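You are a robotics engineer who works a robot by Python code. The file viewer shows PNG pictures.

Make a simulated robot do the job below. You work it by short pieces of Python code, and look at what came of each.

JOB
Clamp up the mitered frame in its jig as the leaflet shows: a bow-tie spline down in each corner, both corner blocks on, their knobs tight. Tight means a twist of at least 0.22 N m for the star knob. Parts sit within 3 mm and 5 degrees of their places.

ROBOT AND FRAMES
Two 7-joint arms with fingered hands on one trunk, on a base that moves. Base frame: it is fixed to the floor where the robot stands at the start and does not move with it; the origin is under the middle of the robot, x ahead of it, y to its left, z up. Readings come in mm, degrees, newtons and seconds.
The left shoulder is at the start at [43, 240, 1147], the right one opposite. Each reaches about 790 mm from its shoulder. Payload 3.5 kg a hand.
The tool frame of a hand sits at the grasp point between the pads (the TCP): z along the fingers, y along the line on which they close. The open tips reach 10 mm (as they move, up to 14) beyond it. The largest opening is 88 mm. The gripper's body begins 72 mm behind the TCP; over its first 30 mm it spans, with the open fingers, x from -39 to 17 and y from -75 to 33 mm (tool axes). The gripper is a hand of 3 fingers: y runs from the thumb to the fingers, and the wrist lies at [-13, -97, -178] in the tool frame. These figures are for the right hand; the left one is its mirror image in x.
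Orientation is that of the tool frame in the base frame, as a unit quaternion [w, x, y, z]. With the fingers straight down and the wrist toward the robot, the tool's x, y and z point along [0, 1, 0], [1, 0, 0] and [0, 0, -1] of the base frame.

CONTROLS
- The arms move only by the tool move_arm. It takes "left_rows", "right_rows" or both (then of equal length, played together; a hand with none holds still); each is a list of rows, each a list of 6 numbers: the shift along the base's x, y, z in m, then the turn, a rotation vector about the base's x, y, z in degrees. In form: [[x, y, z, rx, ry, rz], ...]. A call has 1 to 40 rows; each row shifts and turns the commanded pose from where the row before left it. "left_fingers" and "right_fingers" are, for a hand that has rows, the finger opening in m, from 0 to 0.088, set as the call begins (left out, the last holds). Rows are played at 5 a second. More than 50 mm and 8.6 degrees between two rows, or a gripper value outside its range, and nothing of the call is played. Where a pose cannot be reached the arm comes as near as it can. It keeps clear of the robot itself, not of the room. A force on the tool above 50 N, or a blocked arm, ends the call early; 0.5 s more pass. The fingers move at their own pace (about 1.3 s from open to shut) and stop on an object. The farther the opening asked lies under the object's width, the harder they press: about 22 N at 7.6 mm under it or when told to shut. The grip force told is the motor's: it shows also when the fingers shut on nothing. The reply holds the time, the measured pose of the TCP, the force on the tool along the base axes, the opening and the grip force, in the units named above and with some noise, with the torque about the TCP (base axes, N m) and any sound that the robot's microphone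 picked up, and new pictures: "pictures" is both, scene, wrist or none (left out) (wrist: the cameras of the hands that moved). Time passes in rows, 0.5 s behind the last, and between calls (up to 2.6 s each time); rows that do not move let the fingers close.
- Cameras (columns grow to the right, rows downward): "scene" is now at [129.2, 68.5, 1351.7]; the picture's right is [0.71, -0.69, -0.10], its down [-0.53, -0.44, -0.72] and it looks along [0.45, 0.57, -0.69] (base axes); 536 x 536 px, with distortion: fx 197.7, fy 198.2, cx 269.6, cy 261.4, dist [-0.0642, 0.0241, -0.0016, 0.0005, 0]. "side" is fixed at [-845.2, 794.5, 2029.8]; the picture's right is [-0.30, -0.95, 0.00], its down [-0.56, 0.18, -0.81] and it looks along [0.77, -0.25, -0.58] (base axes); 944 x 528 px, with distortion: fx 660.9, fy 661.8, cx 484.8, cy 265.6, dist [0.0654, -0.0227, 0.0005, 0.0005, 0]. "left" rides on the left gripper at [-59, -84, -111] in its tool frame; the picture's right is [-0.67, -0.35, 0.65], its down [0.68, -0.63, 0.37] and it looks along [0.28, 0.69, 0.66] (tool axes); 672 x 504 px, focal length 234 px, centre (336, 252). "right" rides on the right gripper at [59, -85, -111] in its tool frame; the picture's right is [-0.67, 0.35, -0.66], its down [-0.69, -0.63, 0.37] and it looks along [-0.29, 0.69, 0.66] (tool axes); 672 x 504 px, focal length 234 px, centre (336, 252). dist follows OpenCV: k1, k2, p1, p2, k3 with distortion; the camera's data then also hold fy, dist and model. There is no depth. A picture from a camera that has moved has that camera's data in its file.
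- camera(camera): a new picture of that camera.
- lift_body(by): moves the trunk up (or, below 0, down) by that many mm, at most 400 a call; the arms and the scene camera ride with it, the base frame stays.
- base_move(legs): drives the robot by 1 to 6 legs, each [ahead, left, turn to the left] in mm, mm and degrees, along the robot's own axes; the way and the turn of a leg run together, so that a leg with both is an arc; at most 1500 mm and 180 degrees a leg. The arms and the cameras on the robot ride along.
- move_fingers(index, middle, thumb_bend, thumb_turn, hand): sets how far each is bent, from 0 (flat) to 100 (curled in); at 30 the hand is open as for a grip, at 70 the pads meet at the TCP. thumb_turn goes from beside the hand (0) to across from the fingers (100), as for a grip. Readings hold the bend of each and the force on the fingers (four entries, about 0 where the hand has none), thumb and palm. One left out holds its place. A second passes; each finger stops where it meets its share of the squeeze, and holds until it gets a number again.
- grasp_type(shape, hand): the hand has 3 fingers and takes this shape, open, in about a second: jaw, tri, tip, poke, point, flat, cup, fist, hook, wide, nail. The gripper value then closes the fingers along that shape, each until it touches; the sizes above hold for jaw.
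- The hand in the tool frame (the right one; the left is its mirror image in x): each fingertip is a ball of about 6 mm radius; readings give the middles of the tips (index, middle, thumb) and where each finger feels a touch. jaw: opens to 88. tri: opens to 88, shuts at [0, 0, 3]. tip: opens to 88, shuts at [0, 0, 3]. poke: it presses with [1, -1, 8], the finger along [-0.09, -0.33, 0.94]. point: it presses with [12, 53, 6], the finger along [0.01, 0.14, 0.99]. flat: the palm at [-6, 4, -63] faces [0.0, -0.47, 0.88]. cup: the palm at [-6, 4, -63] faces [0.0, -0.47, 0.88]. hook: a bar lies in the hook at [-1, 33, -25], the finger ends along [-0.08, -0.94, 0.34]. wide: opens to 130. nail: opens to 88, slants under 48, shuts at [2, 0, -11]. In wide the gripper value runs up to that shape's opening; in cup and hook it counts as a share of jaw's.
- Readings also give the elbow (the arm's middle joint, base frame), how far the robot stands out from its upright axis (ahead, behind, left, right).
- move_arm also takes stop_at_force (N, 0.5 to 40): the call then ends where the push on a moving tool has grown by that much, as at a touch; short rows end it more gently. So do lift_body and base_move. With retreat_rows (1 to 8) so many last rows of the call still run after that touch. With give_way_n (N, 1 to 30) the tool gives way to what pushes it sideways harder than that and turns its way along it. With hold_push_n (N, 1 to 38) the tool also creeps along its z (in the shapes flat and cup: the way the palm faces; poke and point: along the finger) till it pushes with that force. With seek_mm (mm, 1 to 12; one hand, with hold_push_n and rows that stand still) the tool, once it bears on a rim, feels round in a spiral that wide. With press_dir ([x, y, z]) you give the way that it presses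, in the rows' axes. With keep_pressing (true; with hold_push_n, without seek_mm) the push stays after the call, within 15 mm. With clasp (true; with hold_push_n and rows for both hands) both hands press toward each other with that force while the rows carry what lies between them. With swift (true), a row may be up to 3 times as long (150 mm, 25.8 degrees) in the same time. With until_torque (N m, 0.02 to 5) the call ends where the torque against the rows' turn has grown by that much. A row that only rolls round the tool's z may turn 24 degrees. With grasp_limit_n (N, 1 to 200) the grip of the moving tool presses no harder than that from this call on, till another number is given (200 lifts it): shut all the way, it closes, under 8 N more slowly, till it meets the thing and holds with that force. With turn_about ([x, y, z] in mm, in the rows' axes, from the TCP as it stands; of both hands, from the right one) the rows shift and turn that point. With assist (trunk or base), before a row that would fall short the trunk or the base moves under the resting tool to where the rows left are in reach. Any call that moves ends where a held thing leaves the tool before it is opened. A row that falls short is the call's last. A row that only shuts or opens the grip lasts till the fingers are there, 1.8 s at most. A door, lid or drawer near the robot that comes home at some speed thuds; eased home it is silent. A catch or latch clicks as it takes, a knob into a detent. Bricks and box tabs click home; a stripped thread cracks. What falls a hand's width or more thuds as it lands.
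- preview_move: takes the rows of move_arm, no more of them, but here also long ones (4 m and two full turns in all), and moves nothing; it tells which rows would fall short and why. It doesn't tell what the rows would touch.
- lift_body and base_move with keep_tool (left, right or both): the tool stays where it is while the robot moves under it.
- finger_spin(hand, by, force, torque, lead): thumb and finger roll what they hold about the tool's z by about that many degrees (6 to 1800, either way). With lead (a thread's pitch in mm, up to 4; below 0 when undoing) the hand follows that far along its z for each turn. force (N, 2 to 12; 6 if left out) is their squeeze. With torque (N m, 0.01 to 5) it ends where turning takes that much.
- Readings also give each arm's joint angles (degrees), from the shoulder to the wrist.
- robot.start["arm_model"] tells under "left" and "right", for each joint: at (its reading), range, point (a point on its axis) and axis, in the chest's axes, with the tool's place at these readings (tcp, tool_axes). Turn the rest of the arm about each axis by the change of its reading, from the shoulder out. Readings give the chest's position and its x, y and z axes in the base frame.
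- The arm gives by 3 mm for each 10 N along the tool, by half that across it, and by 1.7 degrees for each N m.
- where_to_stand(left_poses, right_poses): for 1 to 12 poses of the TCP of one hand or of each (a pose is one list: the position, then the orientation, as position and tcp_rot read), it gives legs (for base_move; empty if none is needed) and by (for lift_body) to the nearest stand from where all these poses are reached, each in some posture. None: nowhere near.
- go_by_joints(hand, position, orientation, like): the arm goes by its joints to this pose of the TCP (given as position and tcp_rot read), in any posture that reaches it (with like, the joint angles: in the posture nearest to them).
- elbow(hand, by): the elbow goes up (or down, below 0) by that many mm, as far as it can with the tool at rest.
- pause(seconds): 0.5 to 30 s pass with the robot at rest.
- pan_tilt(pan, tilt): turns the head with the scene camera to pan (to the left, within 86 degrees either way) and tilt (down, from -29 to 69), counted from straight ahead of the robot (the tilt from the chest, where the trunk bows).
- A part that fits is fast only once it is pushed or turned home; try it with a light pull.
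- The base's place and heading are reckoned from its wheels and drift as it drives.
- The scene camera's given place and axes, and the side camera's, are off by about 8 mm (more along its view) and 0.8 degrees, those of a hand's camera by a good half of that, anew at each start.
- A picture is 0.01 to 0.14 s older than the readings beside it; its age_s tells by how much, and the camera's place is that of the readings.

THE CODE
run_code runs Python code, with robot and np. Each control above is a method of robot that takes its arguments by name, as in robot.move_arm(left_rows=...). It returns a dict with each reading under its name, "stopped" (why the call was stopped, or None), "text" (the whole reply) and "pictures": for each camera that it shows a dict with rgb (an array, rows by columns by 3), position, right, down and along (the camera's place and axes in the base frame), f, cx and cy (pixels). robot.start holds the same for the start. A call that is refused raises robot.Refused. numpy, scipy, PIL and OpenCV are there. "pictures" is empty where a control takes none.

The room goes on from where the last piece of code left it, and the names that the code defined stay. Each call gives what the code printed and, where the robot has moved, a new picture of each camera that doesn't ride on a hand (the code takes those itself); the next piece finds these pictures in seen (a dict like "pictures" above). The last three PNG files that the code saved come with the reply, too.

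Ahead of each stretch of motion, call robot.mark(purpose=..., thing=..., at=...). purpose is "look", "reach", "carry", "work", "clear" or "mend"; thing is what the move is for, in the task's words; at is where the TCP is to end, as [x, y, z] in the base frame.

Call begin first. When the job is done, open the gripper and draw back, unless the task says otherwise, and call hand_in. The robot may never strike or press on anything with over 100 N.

Request:
begin()

```text
The code runs in /workdir/runs/start0.
time: 0.0
left_position: [316.7, 389.4, 1100.5]
left_tcp_rot: [-0.001, 0.708, 0.706, 0.0]
left_ft_force: [-0.6, 0.0, 0.0]
left_torque: [0.01, 0.01, 0.02]
left_width: 87.7
left_grasp_force: 0.1
left_shape: jaw
left_bend: [30.0, 30.0, 30.0, 97.0]
left_finger forces: [0.0, 0.0, 0.1, 0.1, 0.0, 0.0]
left_fingertips: [[-4.8, 48.3, 2.7], [9.3, 49.7, 2.5], [0.2, -49.7, 1.2]]
left_joint angles: [-29.2, 82.8, 69.5, 136.0, 123.5, -102.0, 66.1]
left_elbow: [6.4, 540.3, 1149.1]
right_position: [410.7, -317.2, 1105.1]
right_tcp_rot: [-0.001, 0.707, 0.707, -0.001]
right_ft_force: [-0.7, 0.0, 0.2]
right_torque: [0.01, 0.03, 0.01]
right_width: 87.7
right_grasp_force: 0.1
right_shape: jaw
right_bend: [30.0, 30.0, 30.0, 97.0]
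right_finger forces: [0.1, 0.0, 0.0, 0.1, 0.1, 0.0]
right_fingertips: [[4.8, 49.7, 2.1], [-8.5, 50.2, 3.2], [-1.1, -50.0, 1.1]]
right_joint angles: [65.6, 110.0, -36.4, 132.3, -113.0, 80.1, -151.2]
right_elbow: [99.2, -522.6, 1256.4]
trunk travel left (down, up): [-225.0, 230.0]
robot x, y, heading: [2.3, -0.7, 0.0]
stands out: [475.0, 230.0, 607.0, 594.0]
chest position: [14.7, 1.3, 1148.6]
chest axes: [[0.99, 0.0, -0.1411], [0.0, 1.0, -0.0002], [0.1411, 0.0002, 0.99]]
head pan, tilt: [46.1, 38.1]
at 0 s; pictures: scene, side
```

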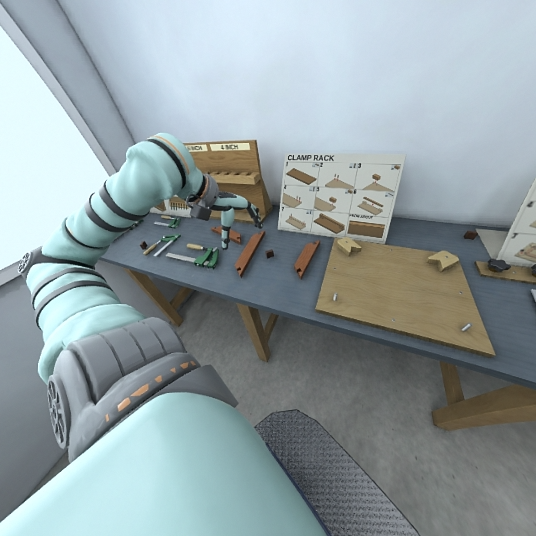

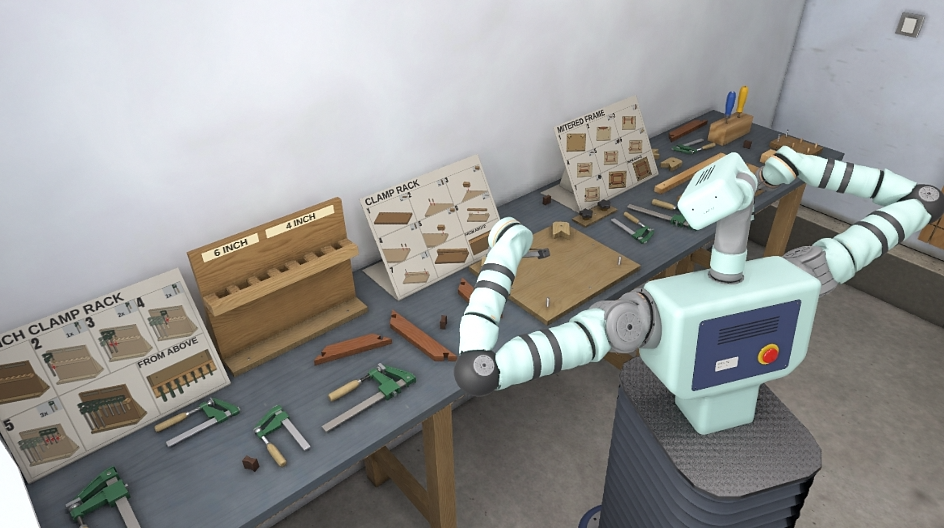

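```python
from PIL import Image
import cv2, json
print(robot.start.keys())
for k,v in robot.start['pictures'].items():
    print(k, {a:(b if a!='rgb' else b.shape) for a,b in v.items()})
def save(img,name,scale=1,box=None):
    im=Image.fromarray(np.asarray(img).astype(np.uint8))
    if box: im=im.crop(box)
    if scale!=1: im=im.resize((int(im.width*scale),int(im.height*scale)),Image.LANCZOS)
    im.save(name)
S=robot.start['pictures']
save(S['side']['rgb'],'a.png',4,(520,80,800,260))
save(S['side']['rgb'],'b.png',3,(280,180,680,440))
save(S['scene']['rgb'],'c.png',3,(130,120,536,380))
print(robot.start['arm_model'])
```

```text
dict_keys(['stopped', 'text', 'time', 'left_position', 'left_tcp_rot', 'left_ft_force', 'left_torque', 'left_width', 'left_grasp_force', 'left_shape', 'left_bend', 'left_finger forces', 'left_fingertips', 'left_joint angles', 'left_elbow', 'right_position', 'right_tcp_rot', 'right_ft_force', 'right_torque', 'right_width', 'right_grasp_force', 'right_shape', 'right_bend', 'right_finger forces', 'right_fingertips', 'right_joint angles', 'right_elbow', 'trunk travel left (down, up)', 'robot x, y, heading', 'stands out', 'chest position', 'chest axes', 'head pan, tilt', 'pictures', 'arm_model'])
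scene {'position': array([ 129.2,   68.5, 1351.7]), 'right': array([ 0.7134, -0.6933, -0.1015]), 'down': array([-0.5342, -0.4444, -0.7191]), 'along': array([ 0.4535,  0.5673, -0.6874]), 'f': 197.7, 'cx': 269.6, 'cy': 261.4, 'fy': 198.2, 'dist': array([-0.0642,  0.0241, -0.0016,  0.0005,  0.    ]), 'model': 'radial', 'age_s': 0.092, 'rgb': (536, 536, 3)}
right {'position': array([ 326.1, -258.9, 1215.4]), 'right': array([ 0.3495, -0.6703,  0.6546]), 'down': array([-0.6307, -0.6851, -0.3646]), 'along': array([ 0.6929, -0.2854, -0.6622]), 'f': 233.6, 'cx': 336.0, 'cy': 252.0, 'age_s': 0.079, 'rgb': (504, 672, 3)}
left {'position': array([ 233.2,  332. , 1212.6]), 'right': array([-0.3495, -0.6681, -0.6569]), 'down': array([-0.6295,  0.6868, -0.3635]), 'along': array([ 0.6939,  0.2865, -0.6606]), 'f': 233.6, 'cx': 336.0, 'cy': 252.0, 'age_s': 0.076, 'rgb': (504, 672, 3)}
side {'position': array([-845.2,  794.5, 2029.8]), 'right': array([-0.3025, -0.9531,  0.    ]), 'down': array([-0.5551,  0.1762, -0.8129]), 'along': array([ 0.7748, -0.2459, -0.5823]), 'f': 660.9, 'cx': 484.8, 'cy': 265.6, 'fy': 661.8, 'dist': array([ 0.0654, -0.0227,  0.0005,  0.0005,  0.    ]), 'model': 'radial', 'age_s': 0.069, 'rgb': (528, 944, 3)}
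{'left': {'at': [-29.24, 82.79, 69.54, 136.03, 123.48, -101.99, 66.1], 'range': [[-66.0, 170.0], [-23.0, 147.0], [-147.0, 147.0], [2.0, 144.0], [-164.0, 164.0], [-164.0, 164.0], [-172.0, 172.0]], 'point': [[38.2, 172.7, 1.1], [28.5, 239.4, 3.5], [10.3, 327.6, -3.3], [-11.4, 539.2, 0.0], [58.6, 511.4, 59.4], [184.1, 401.7, 159.5], [223.1, 401.8, 120.7]], 'axis': [[0.0004, -0.9553, -0.2957], [0.8733, 0.1445, -0.4653], [0.2017, -0.9766, 0.0753], [0.6632, 0.0796, -0.7442], [-0.6456, 0.564, -0.5149], [-0.9133, -0.3495, -0.2093], [-0.7091, -0.0004, 0.7051]], 'slides': [False, False, False, False, False, False, False], 'tcp': [305.2, 389.2, -2.8], 'tool_axes': [[0.001, 1.0, 0.0016], [0.9899, -0.0013, 0.142], [0.142, 0.0014, -0.9899]]}, 'right': {'at': [65.56, 109.96, -36.4, 132.3, -112.97, 80.07, -151.25], 'range': [[-66.0, 170.0], [-23.0, 147.0], [-147.0, 147.0], [2.0, 144.0], [-164.0, 164.0], [-164.0, 164.0], [-172.0, 172.0]], 'point': [[38.2, -173.3, 1.0], [56.4, -237.2, 12.1], [52.3, -322.9, 40.5], [68.1, -519.4, 120.4], [145.9, -471.2, 149.2], [277.1, -330.3, 176.5], [316.0, -330.3, 137.7]], 'axis': [[-0.0004, -0.9554, 0.2953], [-0.4125, -0.2688, -0.8704], [-0.0445, -0.9484, 0.314], [-0.4875, 0.295, 0.8218], [0.6749, 0.7245, 0.1403], [0.0606, 0.7594, -0.6479], [0.7088, 0.0002, -0.7055]], 'slides': [False, False, False, False, False, False, False], 'tcp': [398.1, -317.6, 14.2], 'tool_axes': [[0.0, 1.0, 0.0003], [0.9899, 0.0, 0.1415], [0.1415, 0.0003, -0.9899]]}}
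at 0 s; pictures: a.png, b.png, c.png
```

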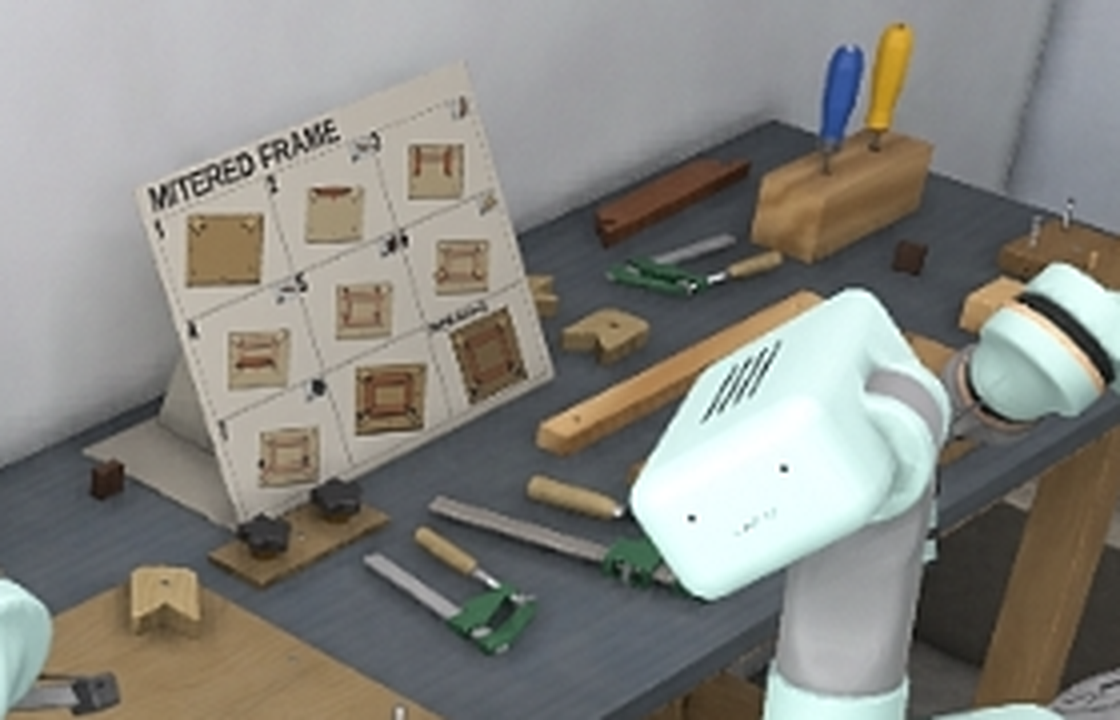

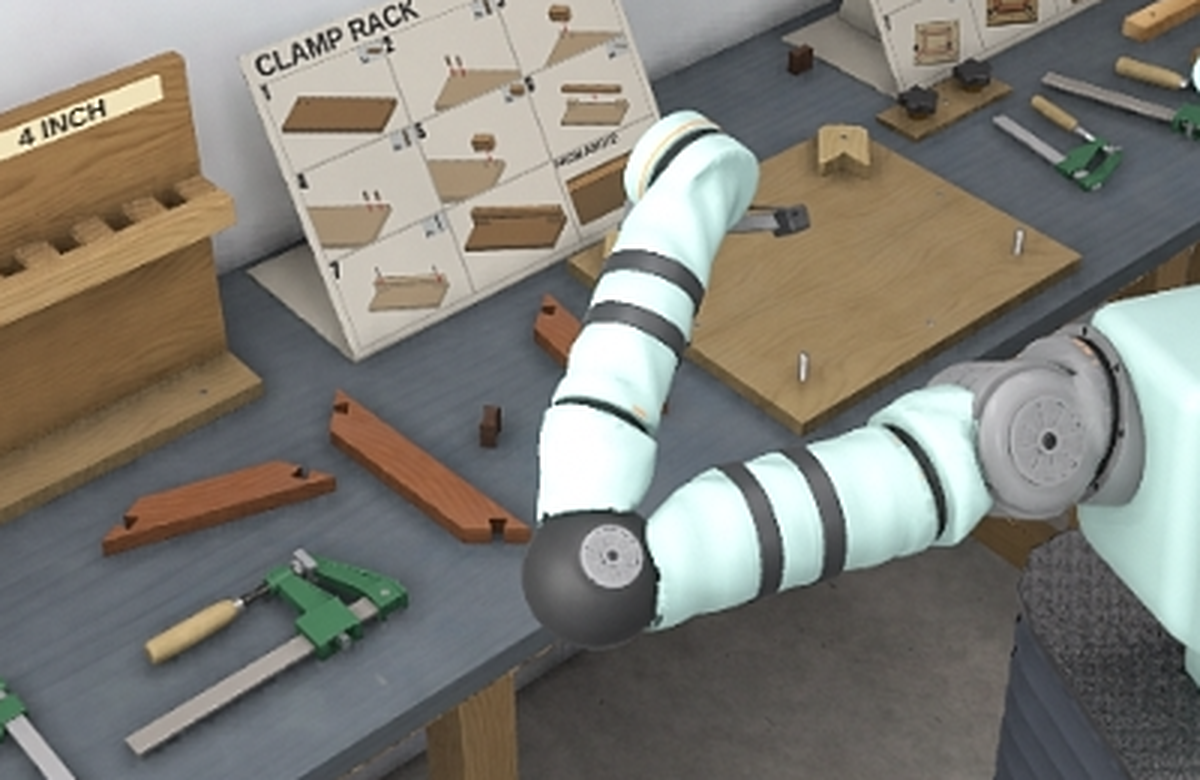

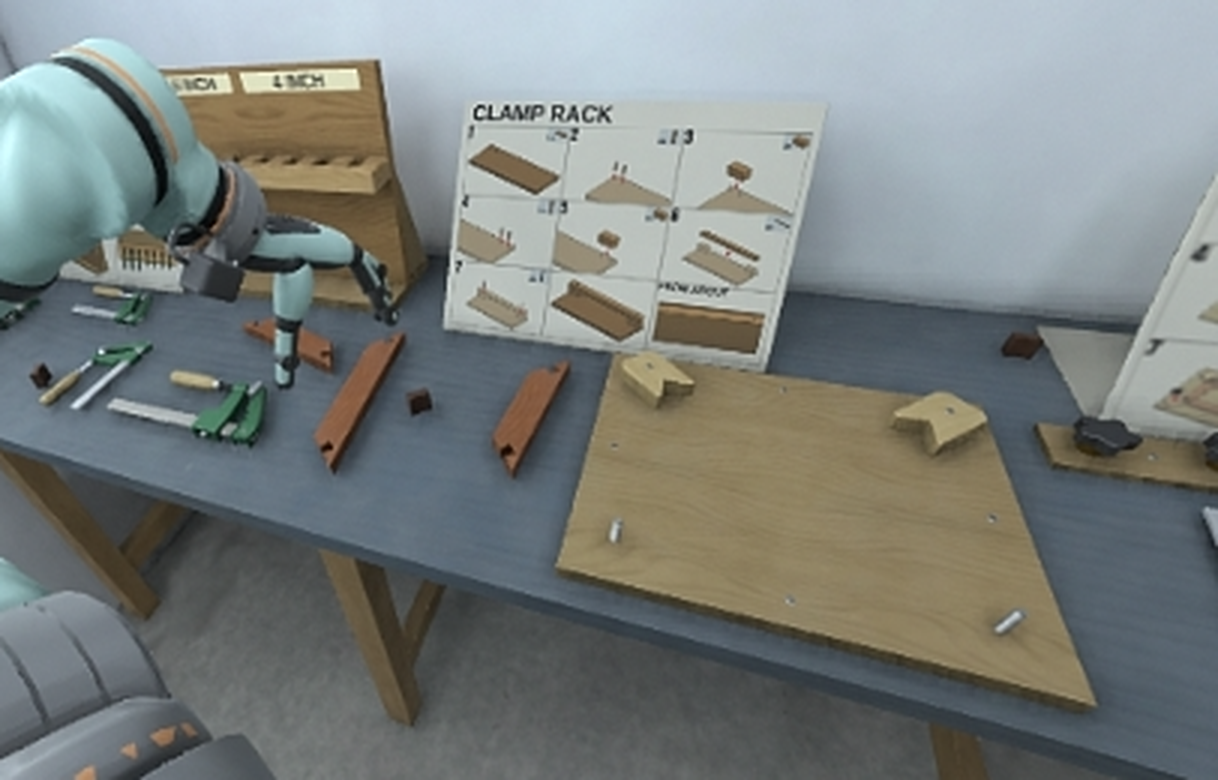

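```python
save(S['right']['rgb'],'a.png',2)
save(S['left']['rgb'],'b.png',2)
robot.mark(purpose="look", thing="leaflet of the mitered frame", at=[410,-317,1105])
r=robot.pan_tilt(pan=-15,tilt=32)
print(r['text'])
P1=r['pictures']['scene']
save(P1['rgb'],'c.png',2)
```

```text
time: 1.7
left_position: [316.9, 389.1, 1100.6]
left_tcp_rot: [-0.001, 0.708, 0.706, -0.002]
left_ft_force: [0.3, -0.8, -0.3]
left_torque: [0.03, 0.03, 0.02]
left_width: 87.7
left_grasp_force: 0.0
left_shape: jaw
left_bend: [30.0, 30.0, 30.0, 97.0]
left_finger forces: [0.0, 0.0, 0.0, 0.1, 0.0, 0.1]
left_fingertips: [[-4.8, 48.3, 2.7], [9.3, 49.7, 2.5], [0.2, -49.7, 1.2]]
left_joint angles: [-29.3, 82.9, 69.5, 136.0, 123.5, -102.0, 66.2]
left_elbow: [5.4, 540.8, 1151.8]
right_position: [410.5, -316.9, 1104.8]
right_tcp_rot: [-0.001, 0.707, 0.707, -0.001]
right_ft_force: [-0.3, 0.0, -0.8]
right_torque: [-0.02, 0.01, -0.02]
right_width: 87.7
right_grasp_force: 0.0
right_shape: jaw
right_bend: [30.0, 30.0, 30.0, 97.0]
right_finger forces: [0.0, 0.1, 0.0, 0.0, 0.1, 0.0]
right_fingertips: [[4.8, 49.7, 2.1], [-8.5, 50.2, 3.2], [-1.1, -50.0, 1.1]]
right_joint angles: [65.6, 109.9, -36.4, 132.4, -113.0, 80.2, -151.2]
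right_elbow: [99.2, -522.6, 1256.4]
trunk travel left (down, up): [-225.0, 230.0]
robot x, y, heading: [2.3, -0.7, 0.0]
stands out: [475.0, 230.0, 607.0, 594.0]
chest position: [14.7, 1.2, 1148.6]
chest axes: [[0.99, 0.0, -0.1412], [0.0, 1.0, -0.0002], [0.1412, 0.0002, 0.99]]
head pan, tilt: [-15.1, 32.0]
at 2 s; pictures: scene, side, a.png, b.png, c.png
```

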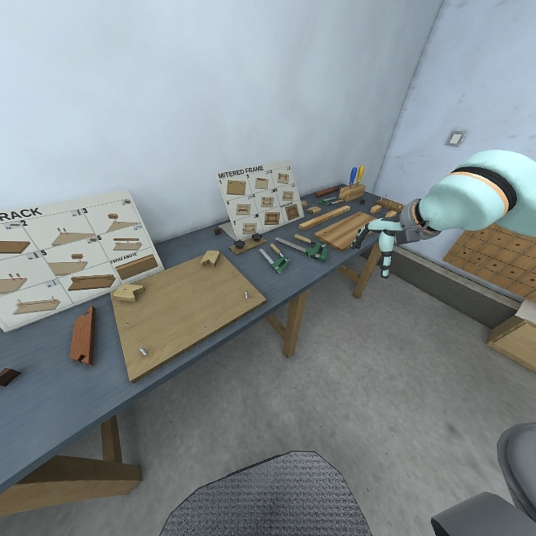

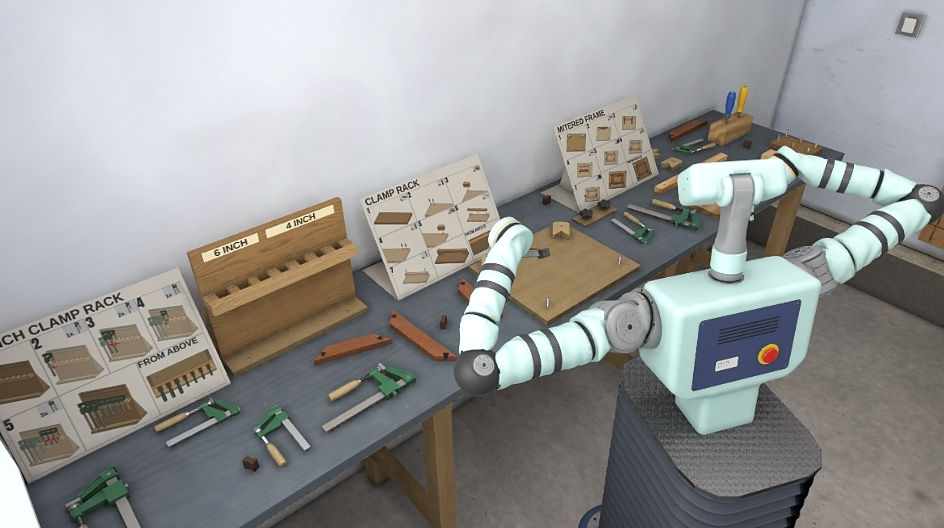

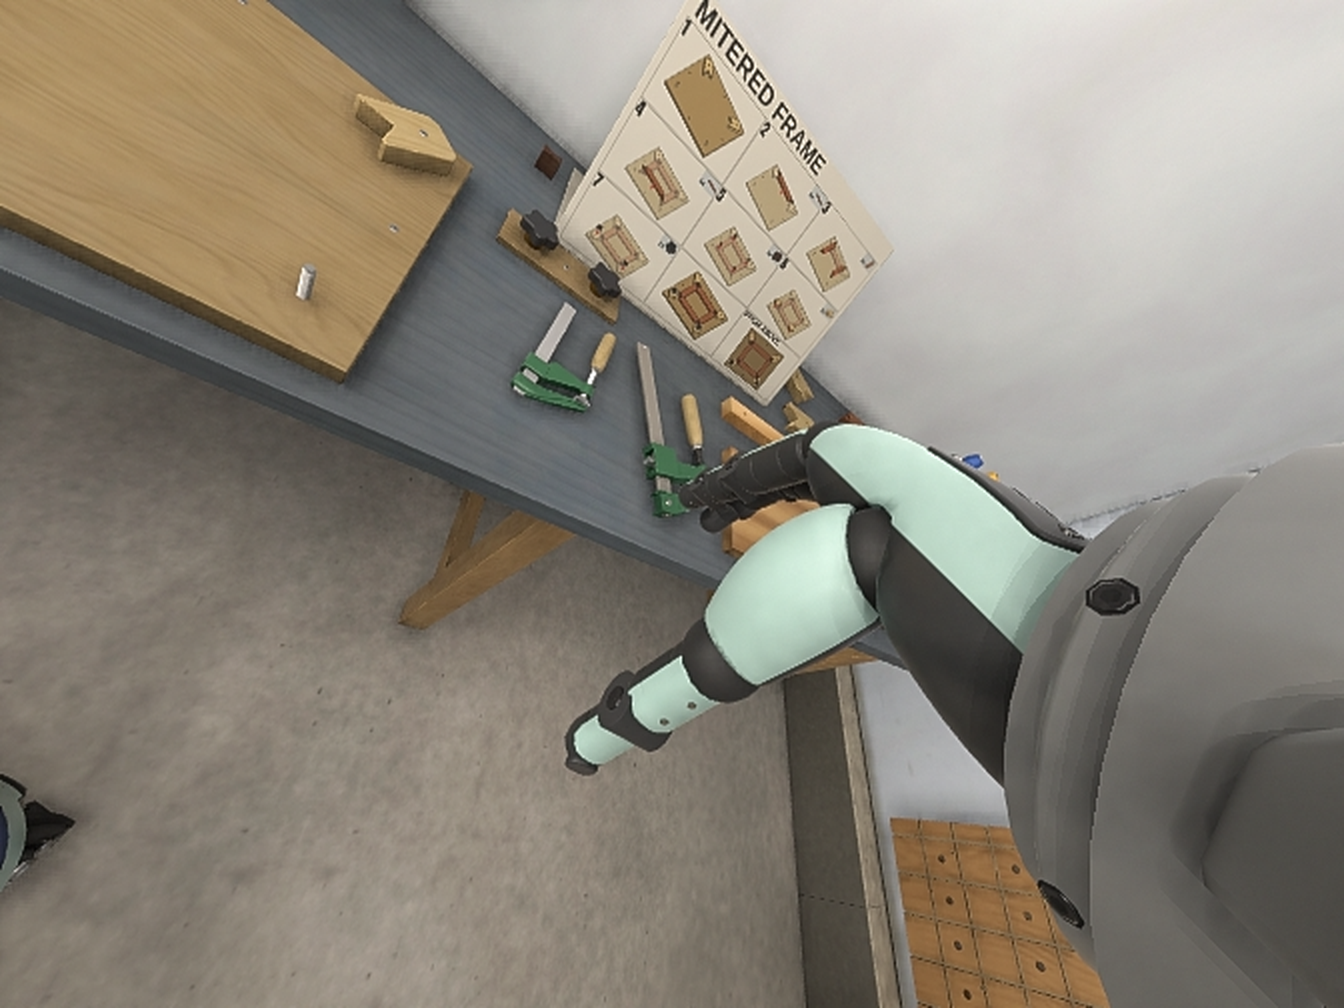

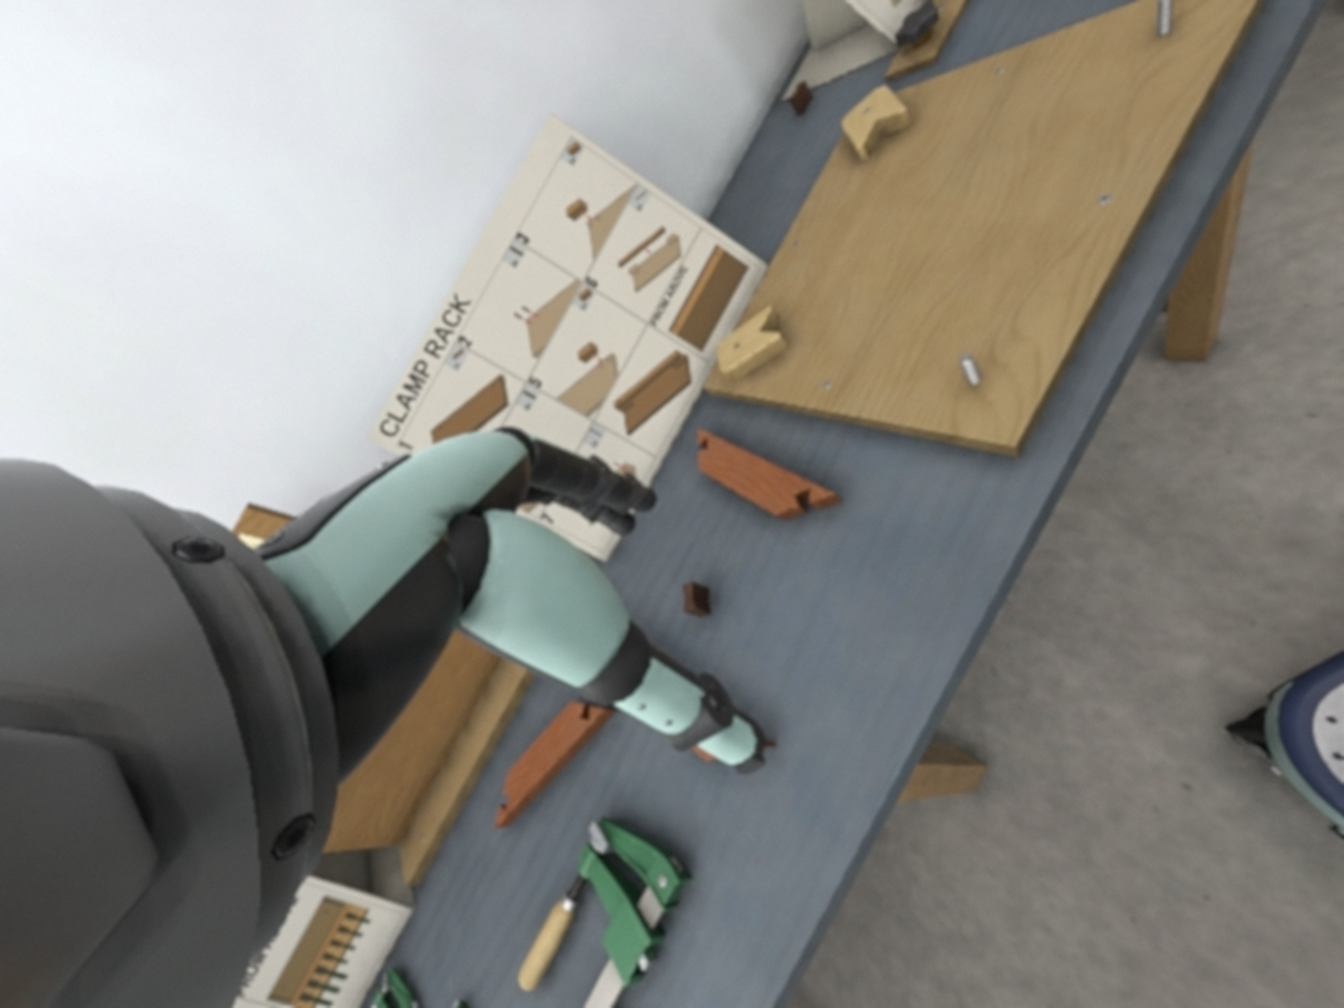

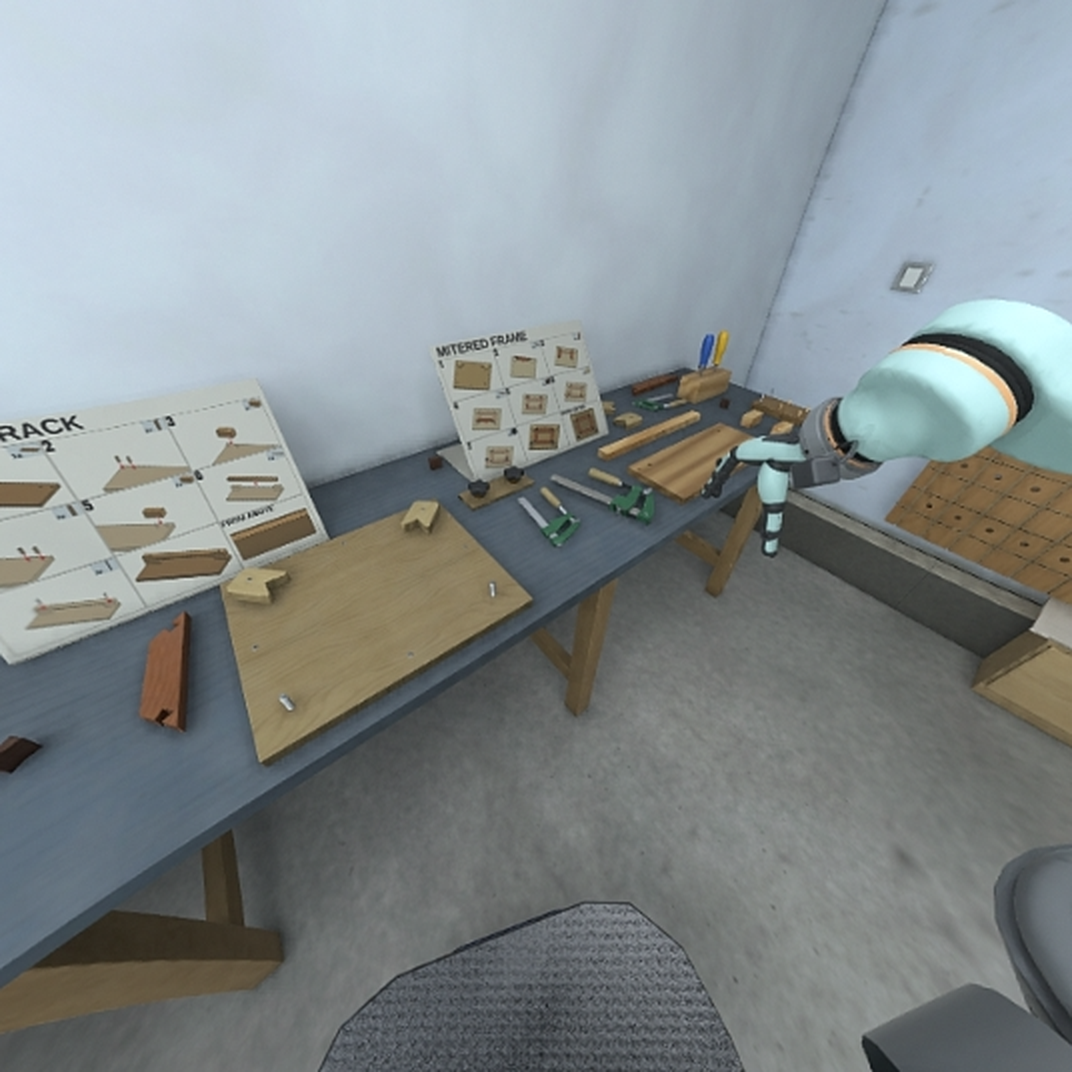

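```python
from scipy.spatial.transform import Rotation as Rot
from scipy.optimize import least_squares
def Kof(c): return np.array([[c['f'],0,c['cx']],[0,c.get('fy',c['f']),c['cy']],[0,0,1.]])
def Dof(c): return np.array(c.get('dist',np.zeros(5)),float)
def Rof(c):
    R=np.array([c['right'],c['down'],c['along']],float).T
    u,s,vt=np.linalg.svd(R); return u@vt
def ray(c,uv):
    p=cv2.undistortPointsIter(np.array(uv,float).reshape(-1,1,2),Kof(c),Dof(c),None,None,(3,100,1e-9)).reshape(-1,2)
    d=np.c_[p,np.ones(len(p))]@Rof(c).T
    d/=np.linalg.norm(d,axis=1)[:,None]
    return d[0] if np.ndim(uv)==1 else d
def proj(c,P):
    P=np.array(P,float); sh=P.shape[:-1]
    q=(P.reshape(-1,3)-c['position'])@Rof(c)
    z=np.maximum(q[:,2],1e-6); x=q[:,0]/z; y=q[:,1]/z
    k1,k2,p1,p2,k3=Dof(c); r2=x*x+y*y
    f=1+k1*r2+k2*r2**2+k3*r2**3
    xd=x*f+2*p1*x*y+p2*(r2+2*x*x); yd=y*f+p1*(r2+2*y*y)+2*p2*x*y
    K=Kof(c); uv=np.c_[K[0,0]*xd+K[0,2],K[1,1]*yd+K[1,2]]
    uv[(q[:,2]<=1)|(r2>(3.6 if k1!=0 and c['f']<300 else (1.0 if k1!=0 else 1e9)))]=-1e4
    return uv.reshape(sh+(2,))
def onz(c,uv,z):
    d=ray(c,uv); p=np.array(c['position'])
    if d.ndim==1: return p+d*(z-p[2])/d[2]
    return p+d*((z-p[2])/d[:,2])[:,None]
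def tri(obs):
    A=np.zeros((3,3));b=np.zeros(3)
    for c,uv in obs:
        d=ray(c,uv); M=np.eye(3)-np.outer(d,d); A+=M; b+=M@c['position']
    X=np.linalg.solve(A,b)
    return X,[np.round(proj(c,X)-uv,1).tolist() for c,uv in obs]
def warp(c,o,ex,ey,w,h,s):
    # image col -> ex, row -> ey ; o top-left; s px per mm
    u,v=np.meshgrid(np.arange(int(w*s))/s,np.arange(int(h*s))/s)
    P=np.array(o,float)+u[...,None]*np.array(ex,float)+v[...,None]*np.array(ey,float)
    uv=proj(c,P).astype(np.float32)
    return cv2.remap(np.asarray(c['rgb']).astype(np.uint8),uv[...,0],uv[...,1],cv2.INTER_CUBIC)
np.set_printoptions(precision=1,suppress=True)
sc0=S['scene'];sd=S['side'];L0=S['left'];R0=S['right']
print('FL corner',tri([(sc0,(316.3,308.7)),(P1,(130.5,379.5)),(L0,(508,224)),(sd,(547.5,320))]))
print('FR corner',tri([(sc0,(495,354)),(P1,(266,299)),(R0,(172.5,186)),(sd,(640,266))]))
print('BR corner',tri([(R0,(235,82)),(sd,(568.5,222))]))
print('spline',tri([(sc0,(270,254)),(P1,(8,376.5)),(L0,(348,299)),(sd,(443.3,322))]))
print('spline2',tri([(sc0,(470.5,235)),(P1,(217.5,231)),(L0,(400,49)),(sd,(546.7,200)),(R0,(274,81))]))
```

```text
FL corner (array([396.5, 229. , 868. ]), [[-0.4, 0.9], [-3.3, -2.6], [6.6, -8.3], [-1.9, 3.6]])
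FR corner (array([ 542.5, -129.8,  878.1]), [[2.5, 5.7], [-1.3, -0.6], [2.7, -4.8], [-0.1, 0.7]])
BR corner (array([810.9, -16.5, 891.4]), [[1.5, -1.7], [0.2, 1.4]])
spline (array([474.4, 493.4, 869.3]), [[-0.2, 0.2], [-7.7, -3.4], [5.7, -2.5], [-0.4, 2.6]])
spline2 (array([1005.8,   -9.2,  863.1]), [[-0.2, 3.3], [-0.7, -0.6], [1.4, -4.2], [-2.9, 2.4], [2.8, -2.9]])
at 2 s; pictures: none, as the robot has not moved
```

```python
def rectq(img,quad,w,h):
    H=cv2.getPerspectiveTransform(np.float32(quad),np.float32([[0,0],[w,0],[w,h],[0,h]]))
    return cv2.warpPerspective(np.asarray(img).astype(np.uint8),H,(w,h),flags=cv2.INTER_LANCZOS4)
imgs=[robot.camera(camera='right')['pictures']['right']['rgb'].astype(float) for i in range(4)]
avg=np.mean(imgs,0)
save(rectq(avg,[(349,-10),(447,126),(384,202),(277,113)],1400,1100),'a.png')
a=np.radians(22); EX=np.array([np.sin(a),-np.cos(a),0]); EY=np.array([np.cos(a),np.sin(a),0])
o=np.array([396,229,860.])-1100*EX+650*EY
w1=warp(sd,o,EX,-EY,2700,750,0.7); w2=warp(P1,o,EX,-EY,2700,750,0.7); w3=warp(sc0,o,EX,-EY,2700,750,0.7)
save(np.vstack([w1,w2,w3]),'b.png')
```

```text
at 2 s; pictures: a.png, b.png
```

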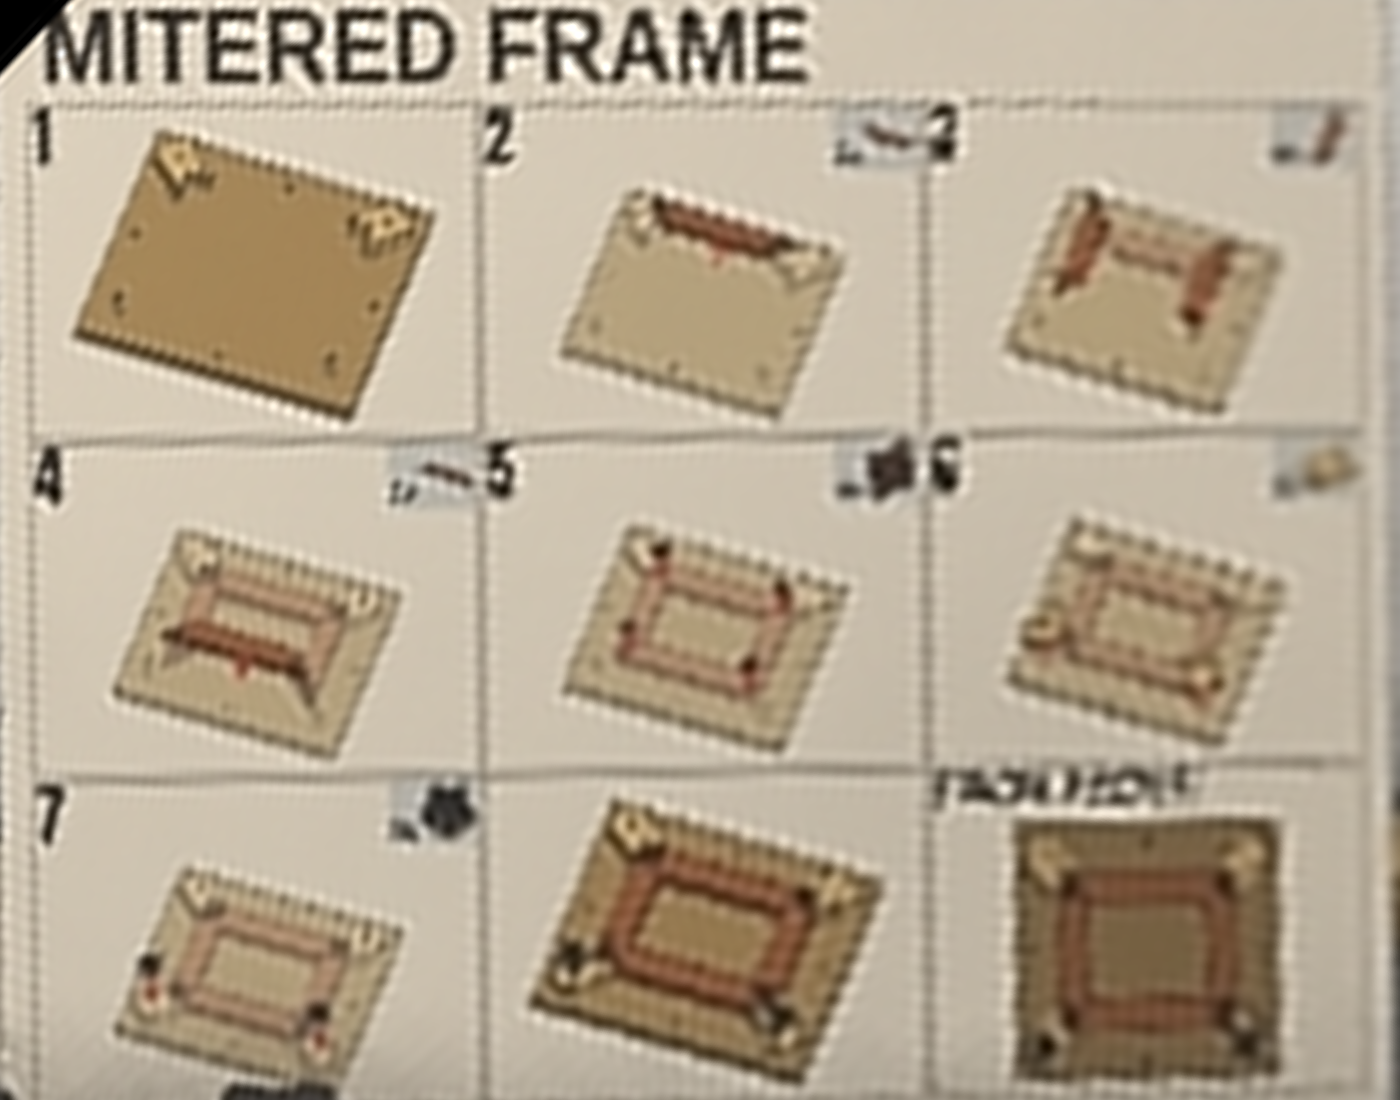

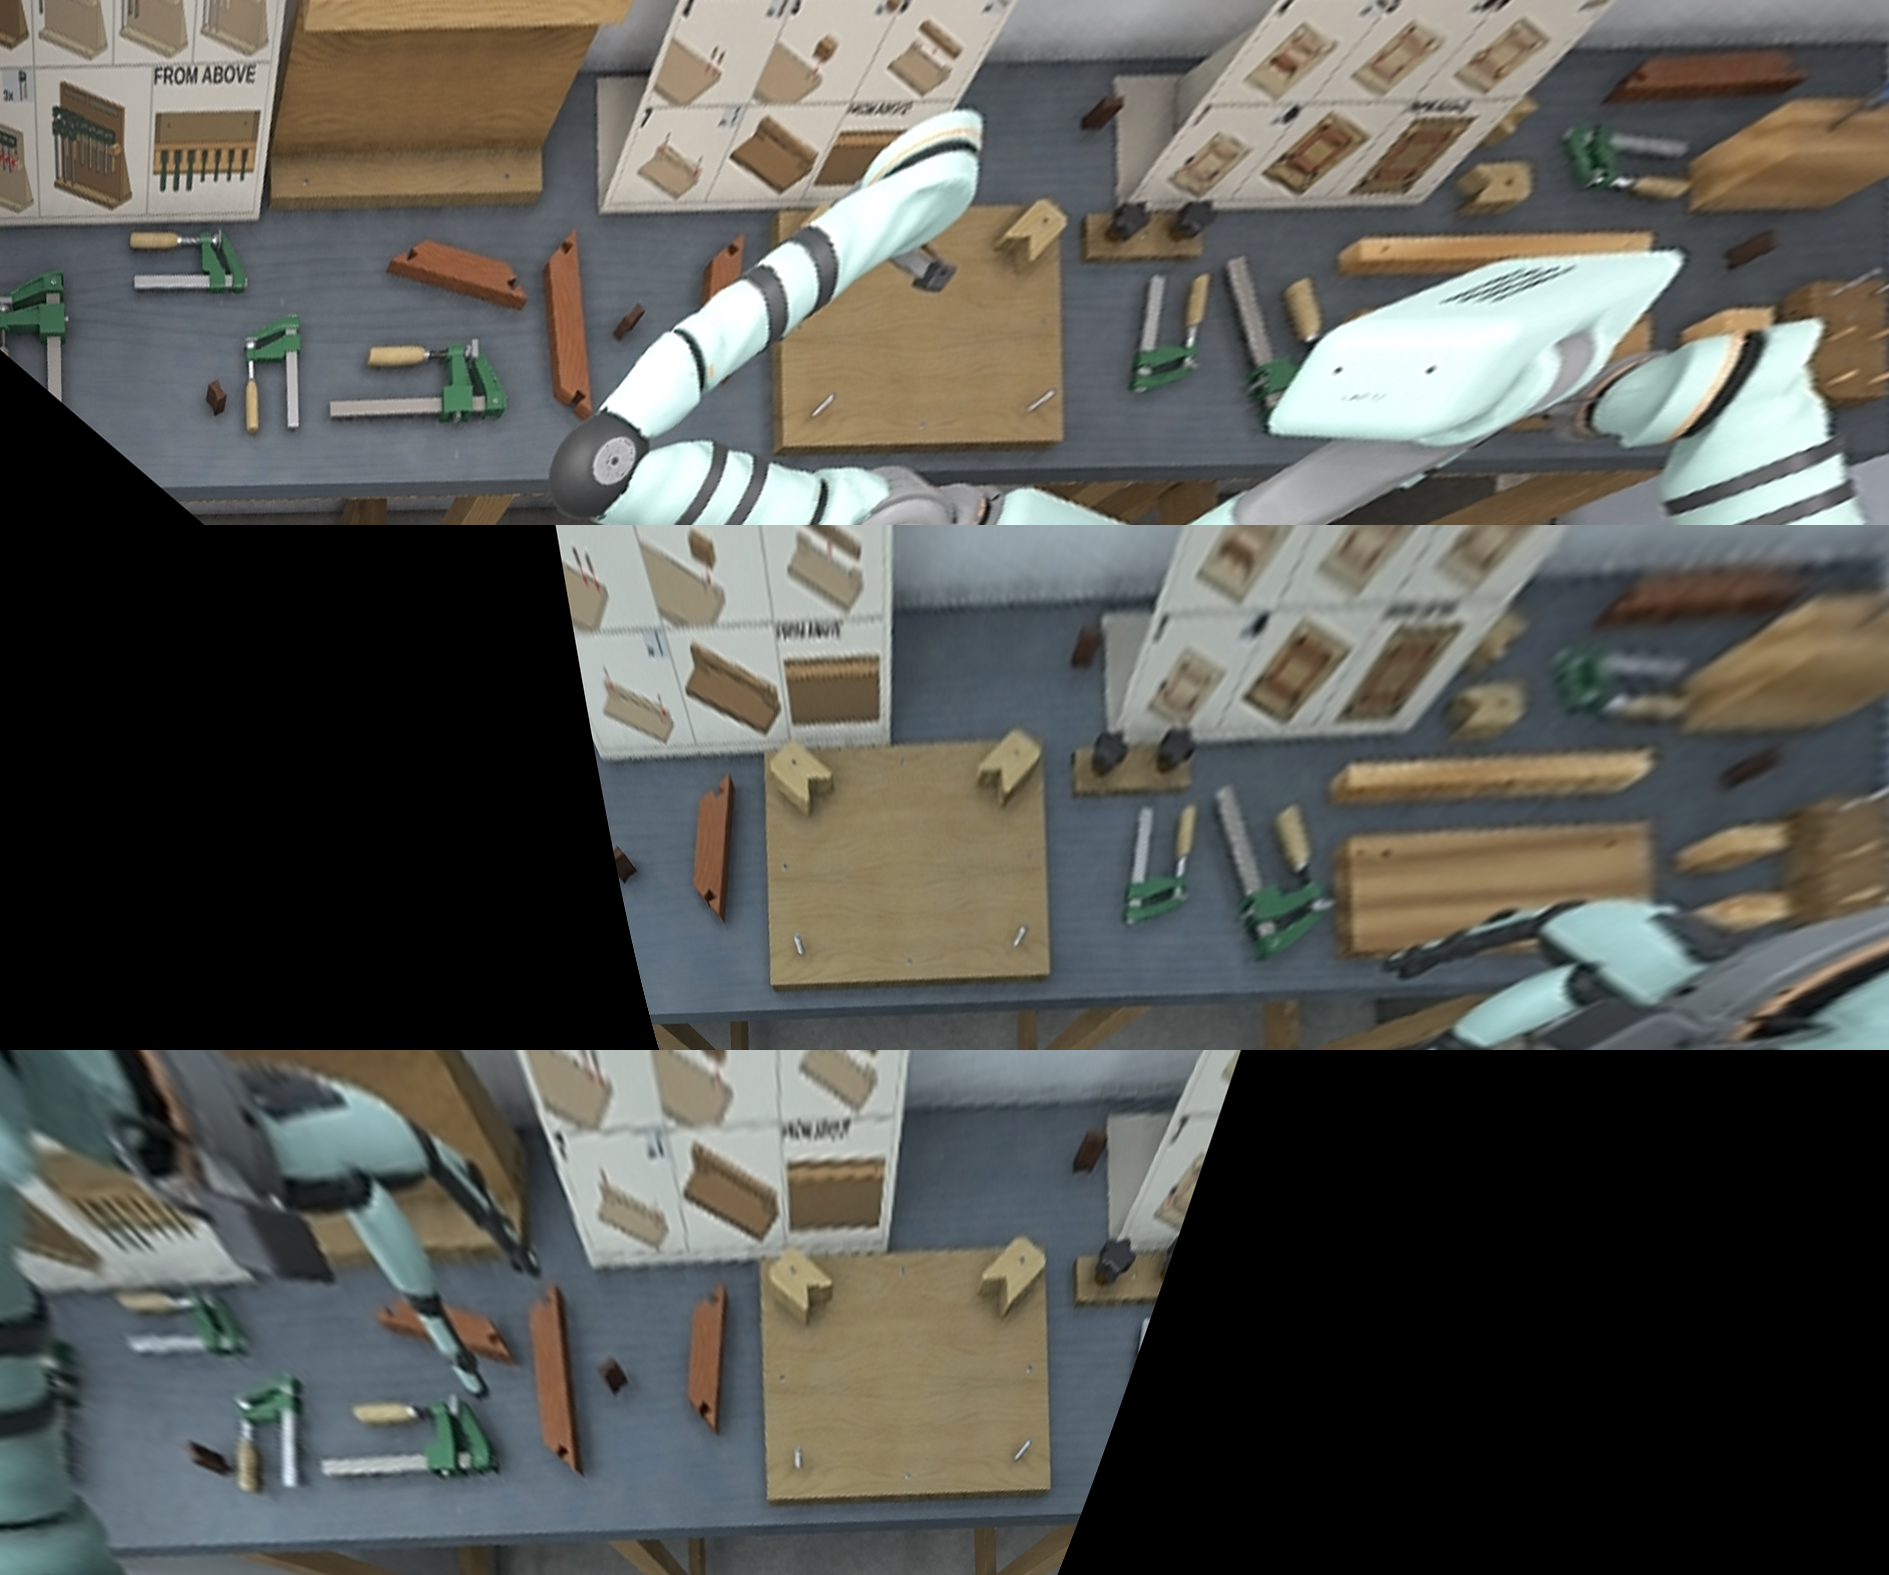

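```python
AM=robot.start['arm_model']
def q2R(q): return Rot.from_quat([q[1],q[2],q[3],q[0]]).as_matrix()
def R2q(R):
    x,y,z,w=Rot.from_matrix(R).as_quat(); return [w,x,y,z]
def orth(R):
    u,s,vt=np.linalg.svd(R); return u@vt
def fk(h,q,full=False):
    m=AM[h]; R=np.eye(3); t=np.zeros(3); pts=[]; axs=[]
    for i in range(7):
        ax=np.array(m['axis'][i]); ax/=np.linalg.norm(ax); p=np.array(m['point'][i])
        pts.append(R@p+t); axs.append(R@ax)
        Ri=Rot.from_rotvec(ax*np.radians(q[i]-m['at'][i])).as_matrix()
        t=t+R@(p-Ri@p); R=R@Ri
    P=R@np.array(m['tcp'])+t; RR=R@orth(np.array(m['tool_axes']).T)
    return (P,RR,np.array(pts),np.array(axs)) if full else (P,RR)
for h in ['left','right']:
    P,R,pts,axs=fk(h,AM[h]['at'],True)
    print(h,np.linalg.norm(np.diff(pts,axis=0),axis=1), [(R.T@(p-P)).round(0) for p in pts[4:]], (R.T@axs[6]).round(2).tolist())
print(tri([(sc0,(274,412)),(P1,(289,452))]),tri([(sc0,(297,410)),(P1,(315,452))]))
save(sd['rgb'],'a.png',3,(560,280,860,528))
save(sc0['rgb'],'b.png',3,(230,380,460,536))
save(P1['rgb'],'c.png',3,(140,420,400,536))
for z in (800,850,870,900):
    print(z,onz(P1,[(289,452),(315,452),(340,470),(370,535),(215,485),(165,530)],z)[:,:2].tolist().__repr__()[:0], onz(P1,[(289,452),(315,452),(340,470),(370,535),(215,485),(165,530)],z)[:,:2].round(0).tolist())
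print(onz(L0,(615,364),40),onz(R0,(36,411),40),onz(L0,(635,355),150))
```

```text
left [ 67.4  90.3 212.7  95.9 194.4  55. ] [array([ 122., -235.,  -96.]), array([  13.,  -97., -178.]), array([  13.,  -64., -134.])] [-0.0, -0.6, -0.8]
right [ 67.4  90.4 212.7  95.9 194.5  54.9] [array([-154., -231., -169.]), array([ -13.,  -97., -178.]), array([ -13.,  -64., -134.])] [-0.0, 0.6, 0.8]
(array([ 128.8,   15.9, 1684.2]), [[-10274.0, -10412.0], [-10289.0, -10452.0]]) (array([ 126.5,   37.3, 1607.4]), [[-10297.0, -10410.0], [-10315.0, -10452.0]])
800  [[192.0, -97.0], [178.0, -150.0], [141.0, -187.0], [67.0, -197.0], [185.0, 54.0], [161.0, 135.0]]
850  [[189.0, -90.0], [176.0, -139.0], [142.0, -173.0], [75.0, -182.0], [183.0, 47.0], [161.0, 121.0]]
870  [[188.0, -88.0], [175.0, -134.0], [143.0, -167.0], [79.0, -176.0], [182.0, 44.0], [161.0, 115.0]]
900  [[186.0, -84.0], [174.0, -128.0], [144.0, -158.0], [84.0, -166.0], [180.0, 40.0], [161.0, 106.0]]
[214.9 200.1  40. ] [ 201.7 -185.7   40. ] [213.4 162.  150. ]
at 2 s; pictures: a.png, b.png, c.png
```

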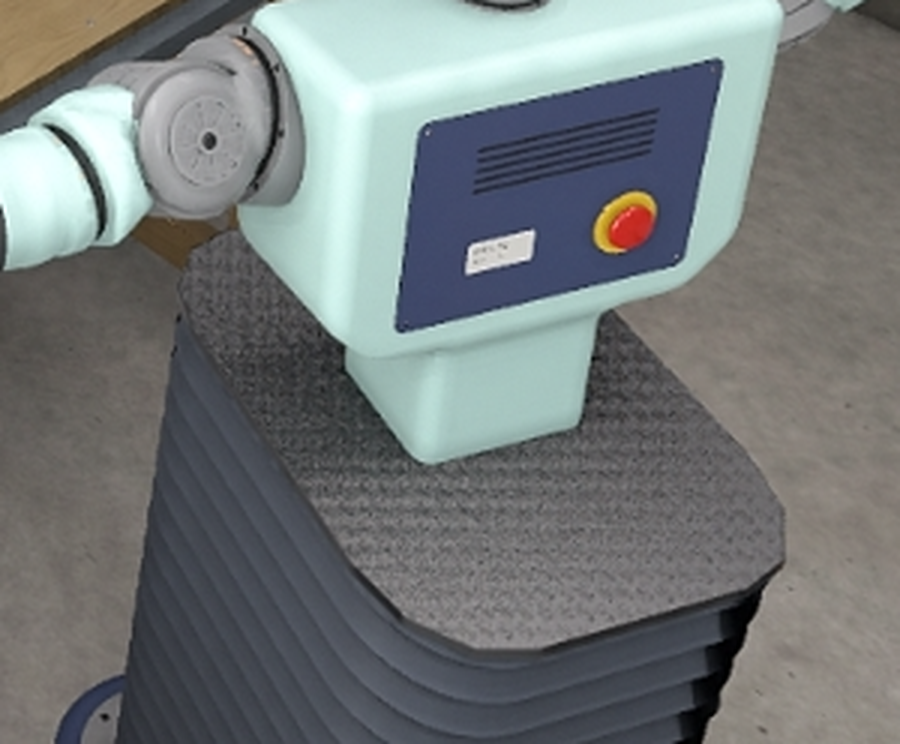

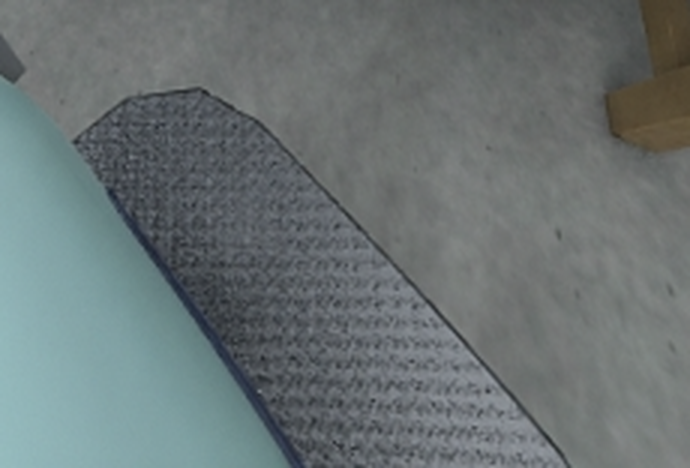

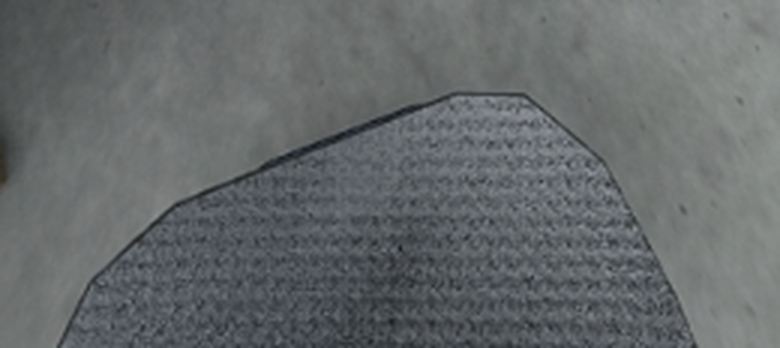

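```python
a=np.radians(23.3); EU=np.array([np.sin(a),-np.cos(a),0]); EV=np.array([np.cos(a),np.sin(a),0]); EZ=np.array([0,0,1.])
O=np.array([396,226,0.])
def B(u,v,z): return O+u*EU+v*EV+z*EZ
def toB(P):
    P=np.array(P,float)-O; return np.stack([P@EU,P@EV,P[...,2]],-1)
print('robot',toB([2.3,-0.7,0]))
print('feet',toB(onz(sc0,[(262,361),(269,360),(440,431),(433,412),(178,325)],0)),toB(onz(P1,[(288,357),(138,490),(140,467),(358,297)],0)))
print('feet L/R',toB(onz(L0,[(603,180),(583,180),(492,385)],0)),toB(onz(R0,[(202,311),(210,314)],0)))
print('edge',toB(onz(sc0,[(200,283),(320,325),(500,380)],862)),toB(onz(P1,[(20,467),(150,388),(300,290)],862)))
def Rdown(yaw,tx=0,ty=0):
    # yaw: heading of tool y in base frame (deg)
    R0_=np.array([[0,1,0],[1,0,0],[0,0,-1.]]).T
    return Rot.from_euler('z',yaw,degrees=True).as_matrix()@R0_@Rot.from_euler('xy',[tx,ty],degrees=True).as_matrix()
for x in (600,700,750,800,850,900):
    r=robot.where_to_stand(right_poses=[[x,-240,880]+R2q(Rdown(0))]) 
    print(x,r.get('text') if isinstance(r,dict) else r)
```

```text
robot [  52.5 -451.3    0. ]
feet [[ -317.     59.1     0. ]
 [ -275.9    81.4     0. ]
 [  667.3    59.3     0. ]
 [  650.    132.4     0. ]
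 [-1060.     66.5     0. ]] [[ 653.4   53.2    0. ]
 [-289.8   18.7    0. ]
 [-271.5   88.7    0. ]
 [1528.6   64.4    0. ]]
feet L/R [[ 608.9   56.8    0. ]
 [ 604.1  113.1    0. ]
 [-321.5   64.4    0. ]] [[632.5  41.6   0. ]
 [669.5  36.5   0. ]]
edge [[-394.2  -17.8  862. ]
 [  18.   -37.1  862. ]
 [ 386.2  -40.8  862. ]] [[-159.4  -39.9  862. ]
 [  31.9  -49.4  862. ]
 [ 510.7  -37.7  862. ]]
600 legs: []
by: 0.0
700 legs: [[75.0, 0.0, 0.0]]
by: 0.0
750 legs: [[75.0, 0.0, 0.0]]
by: -100.0
800 legs: [[150.0, 0.0, 0.0]]
by: -100.0
850 legs: [[225.0, 0.0, 0.0]]
by: 0.0
900 legs: [[225.0, 0.0, 0.0]]
by: -100.0
at 2 s; pictures: scene, side
```

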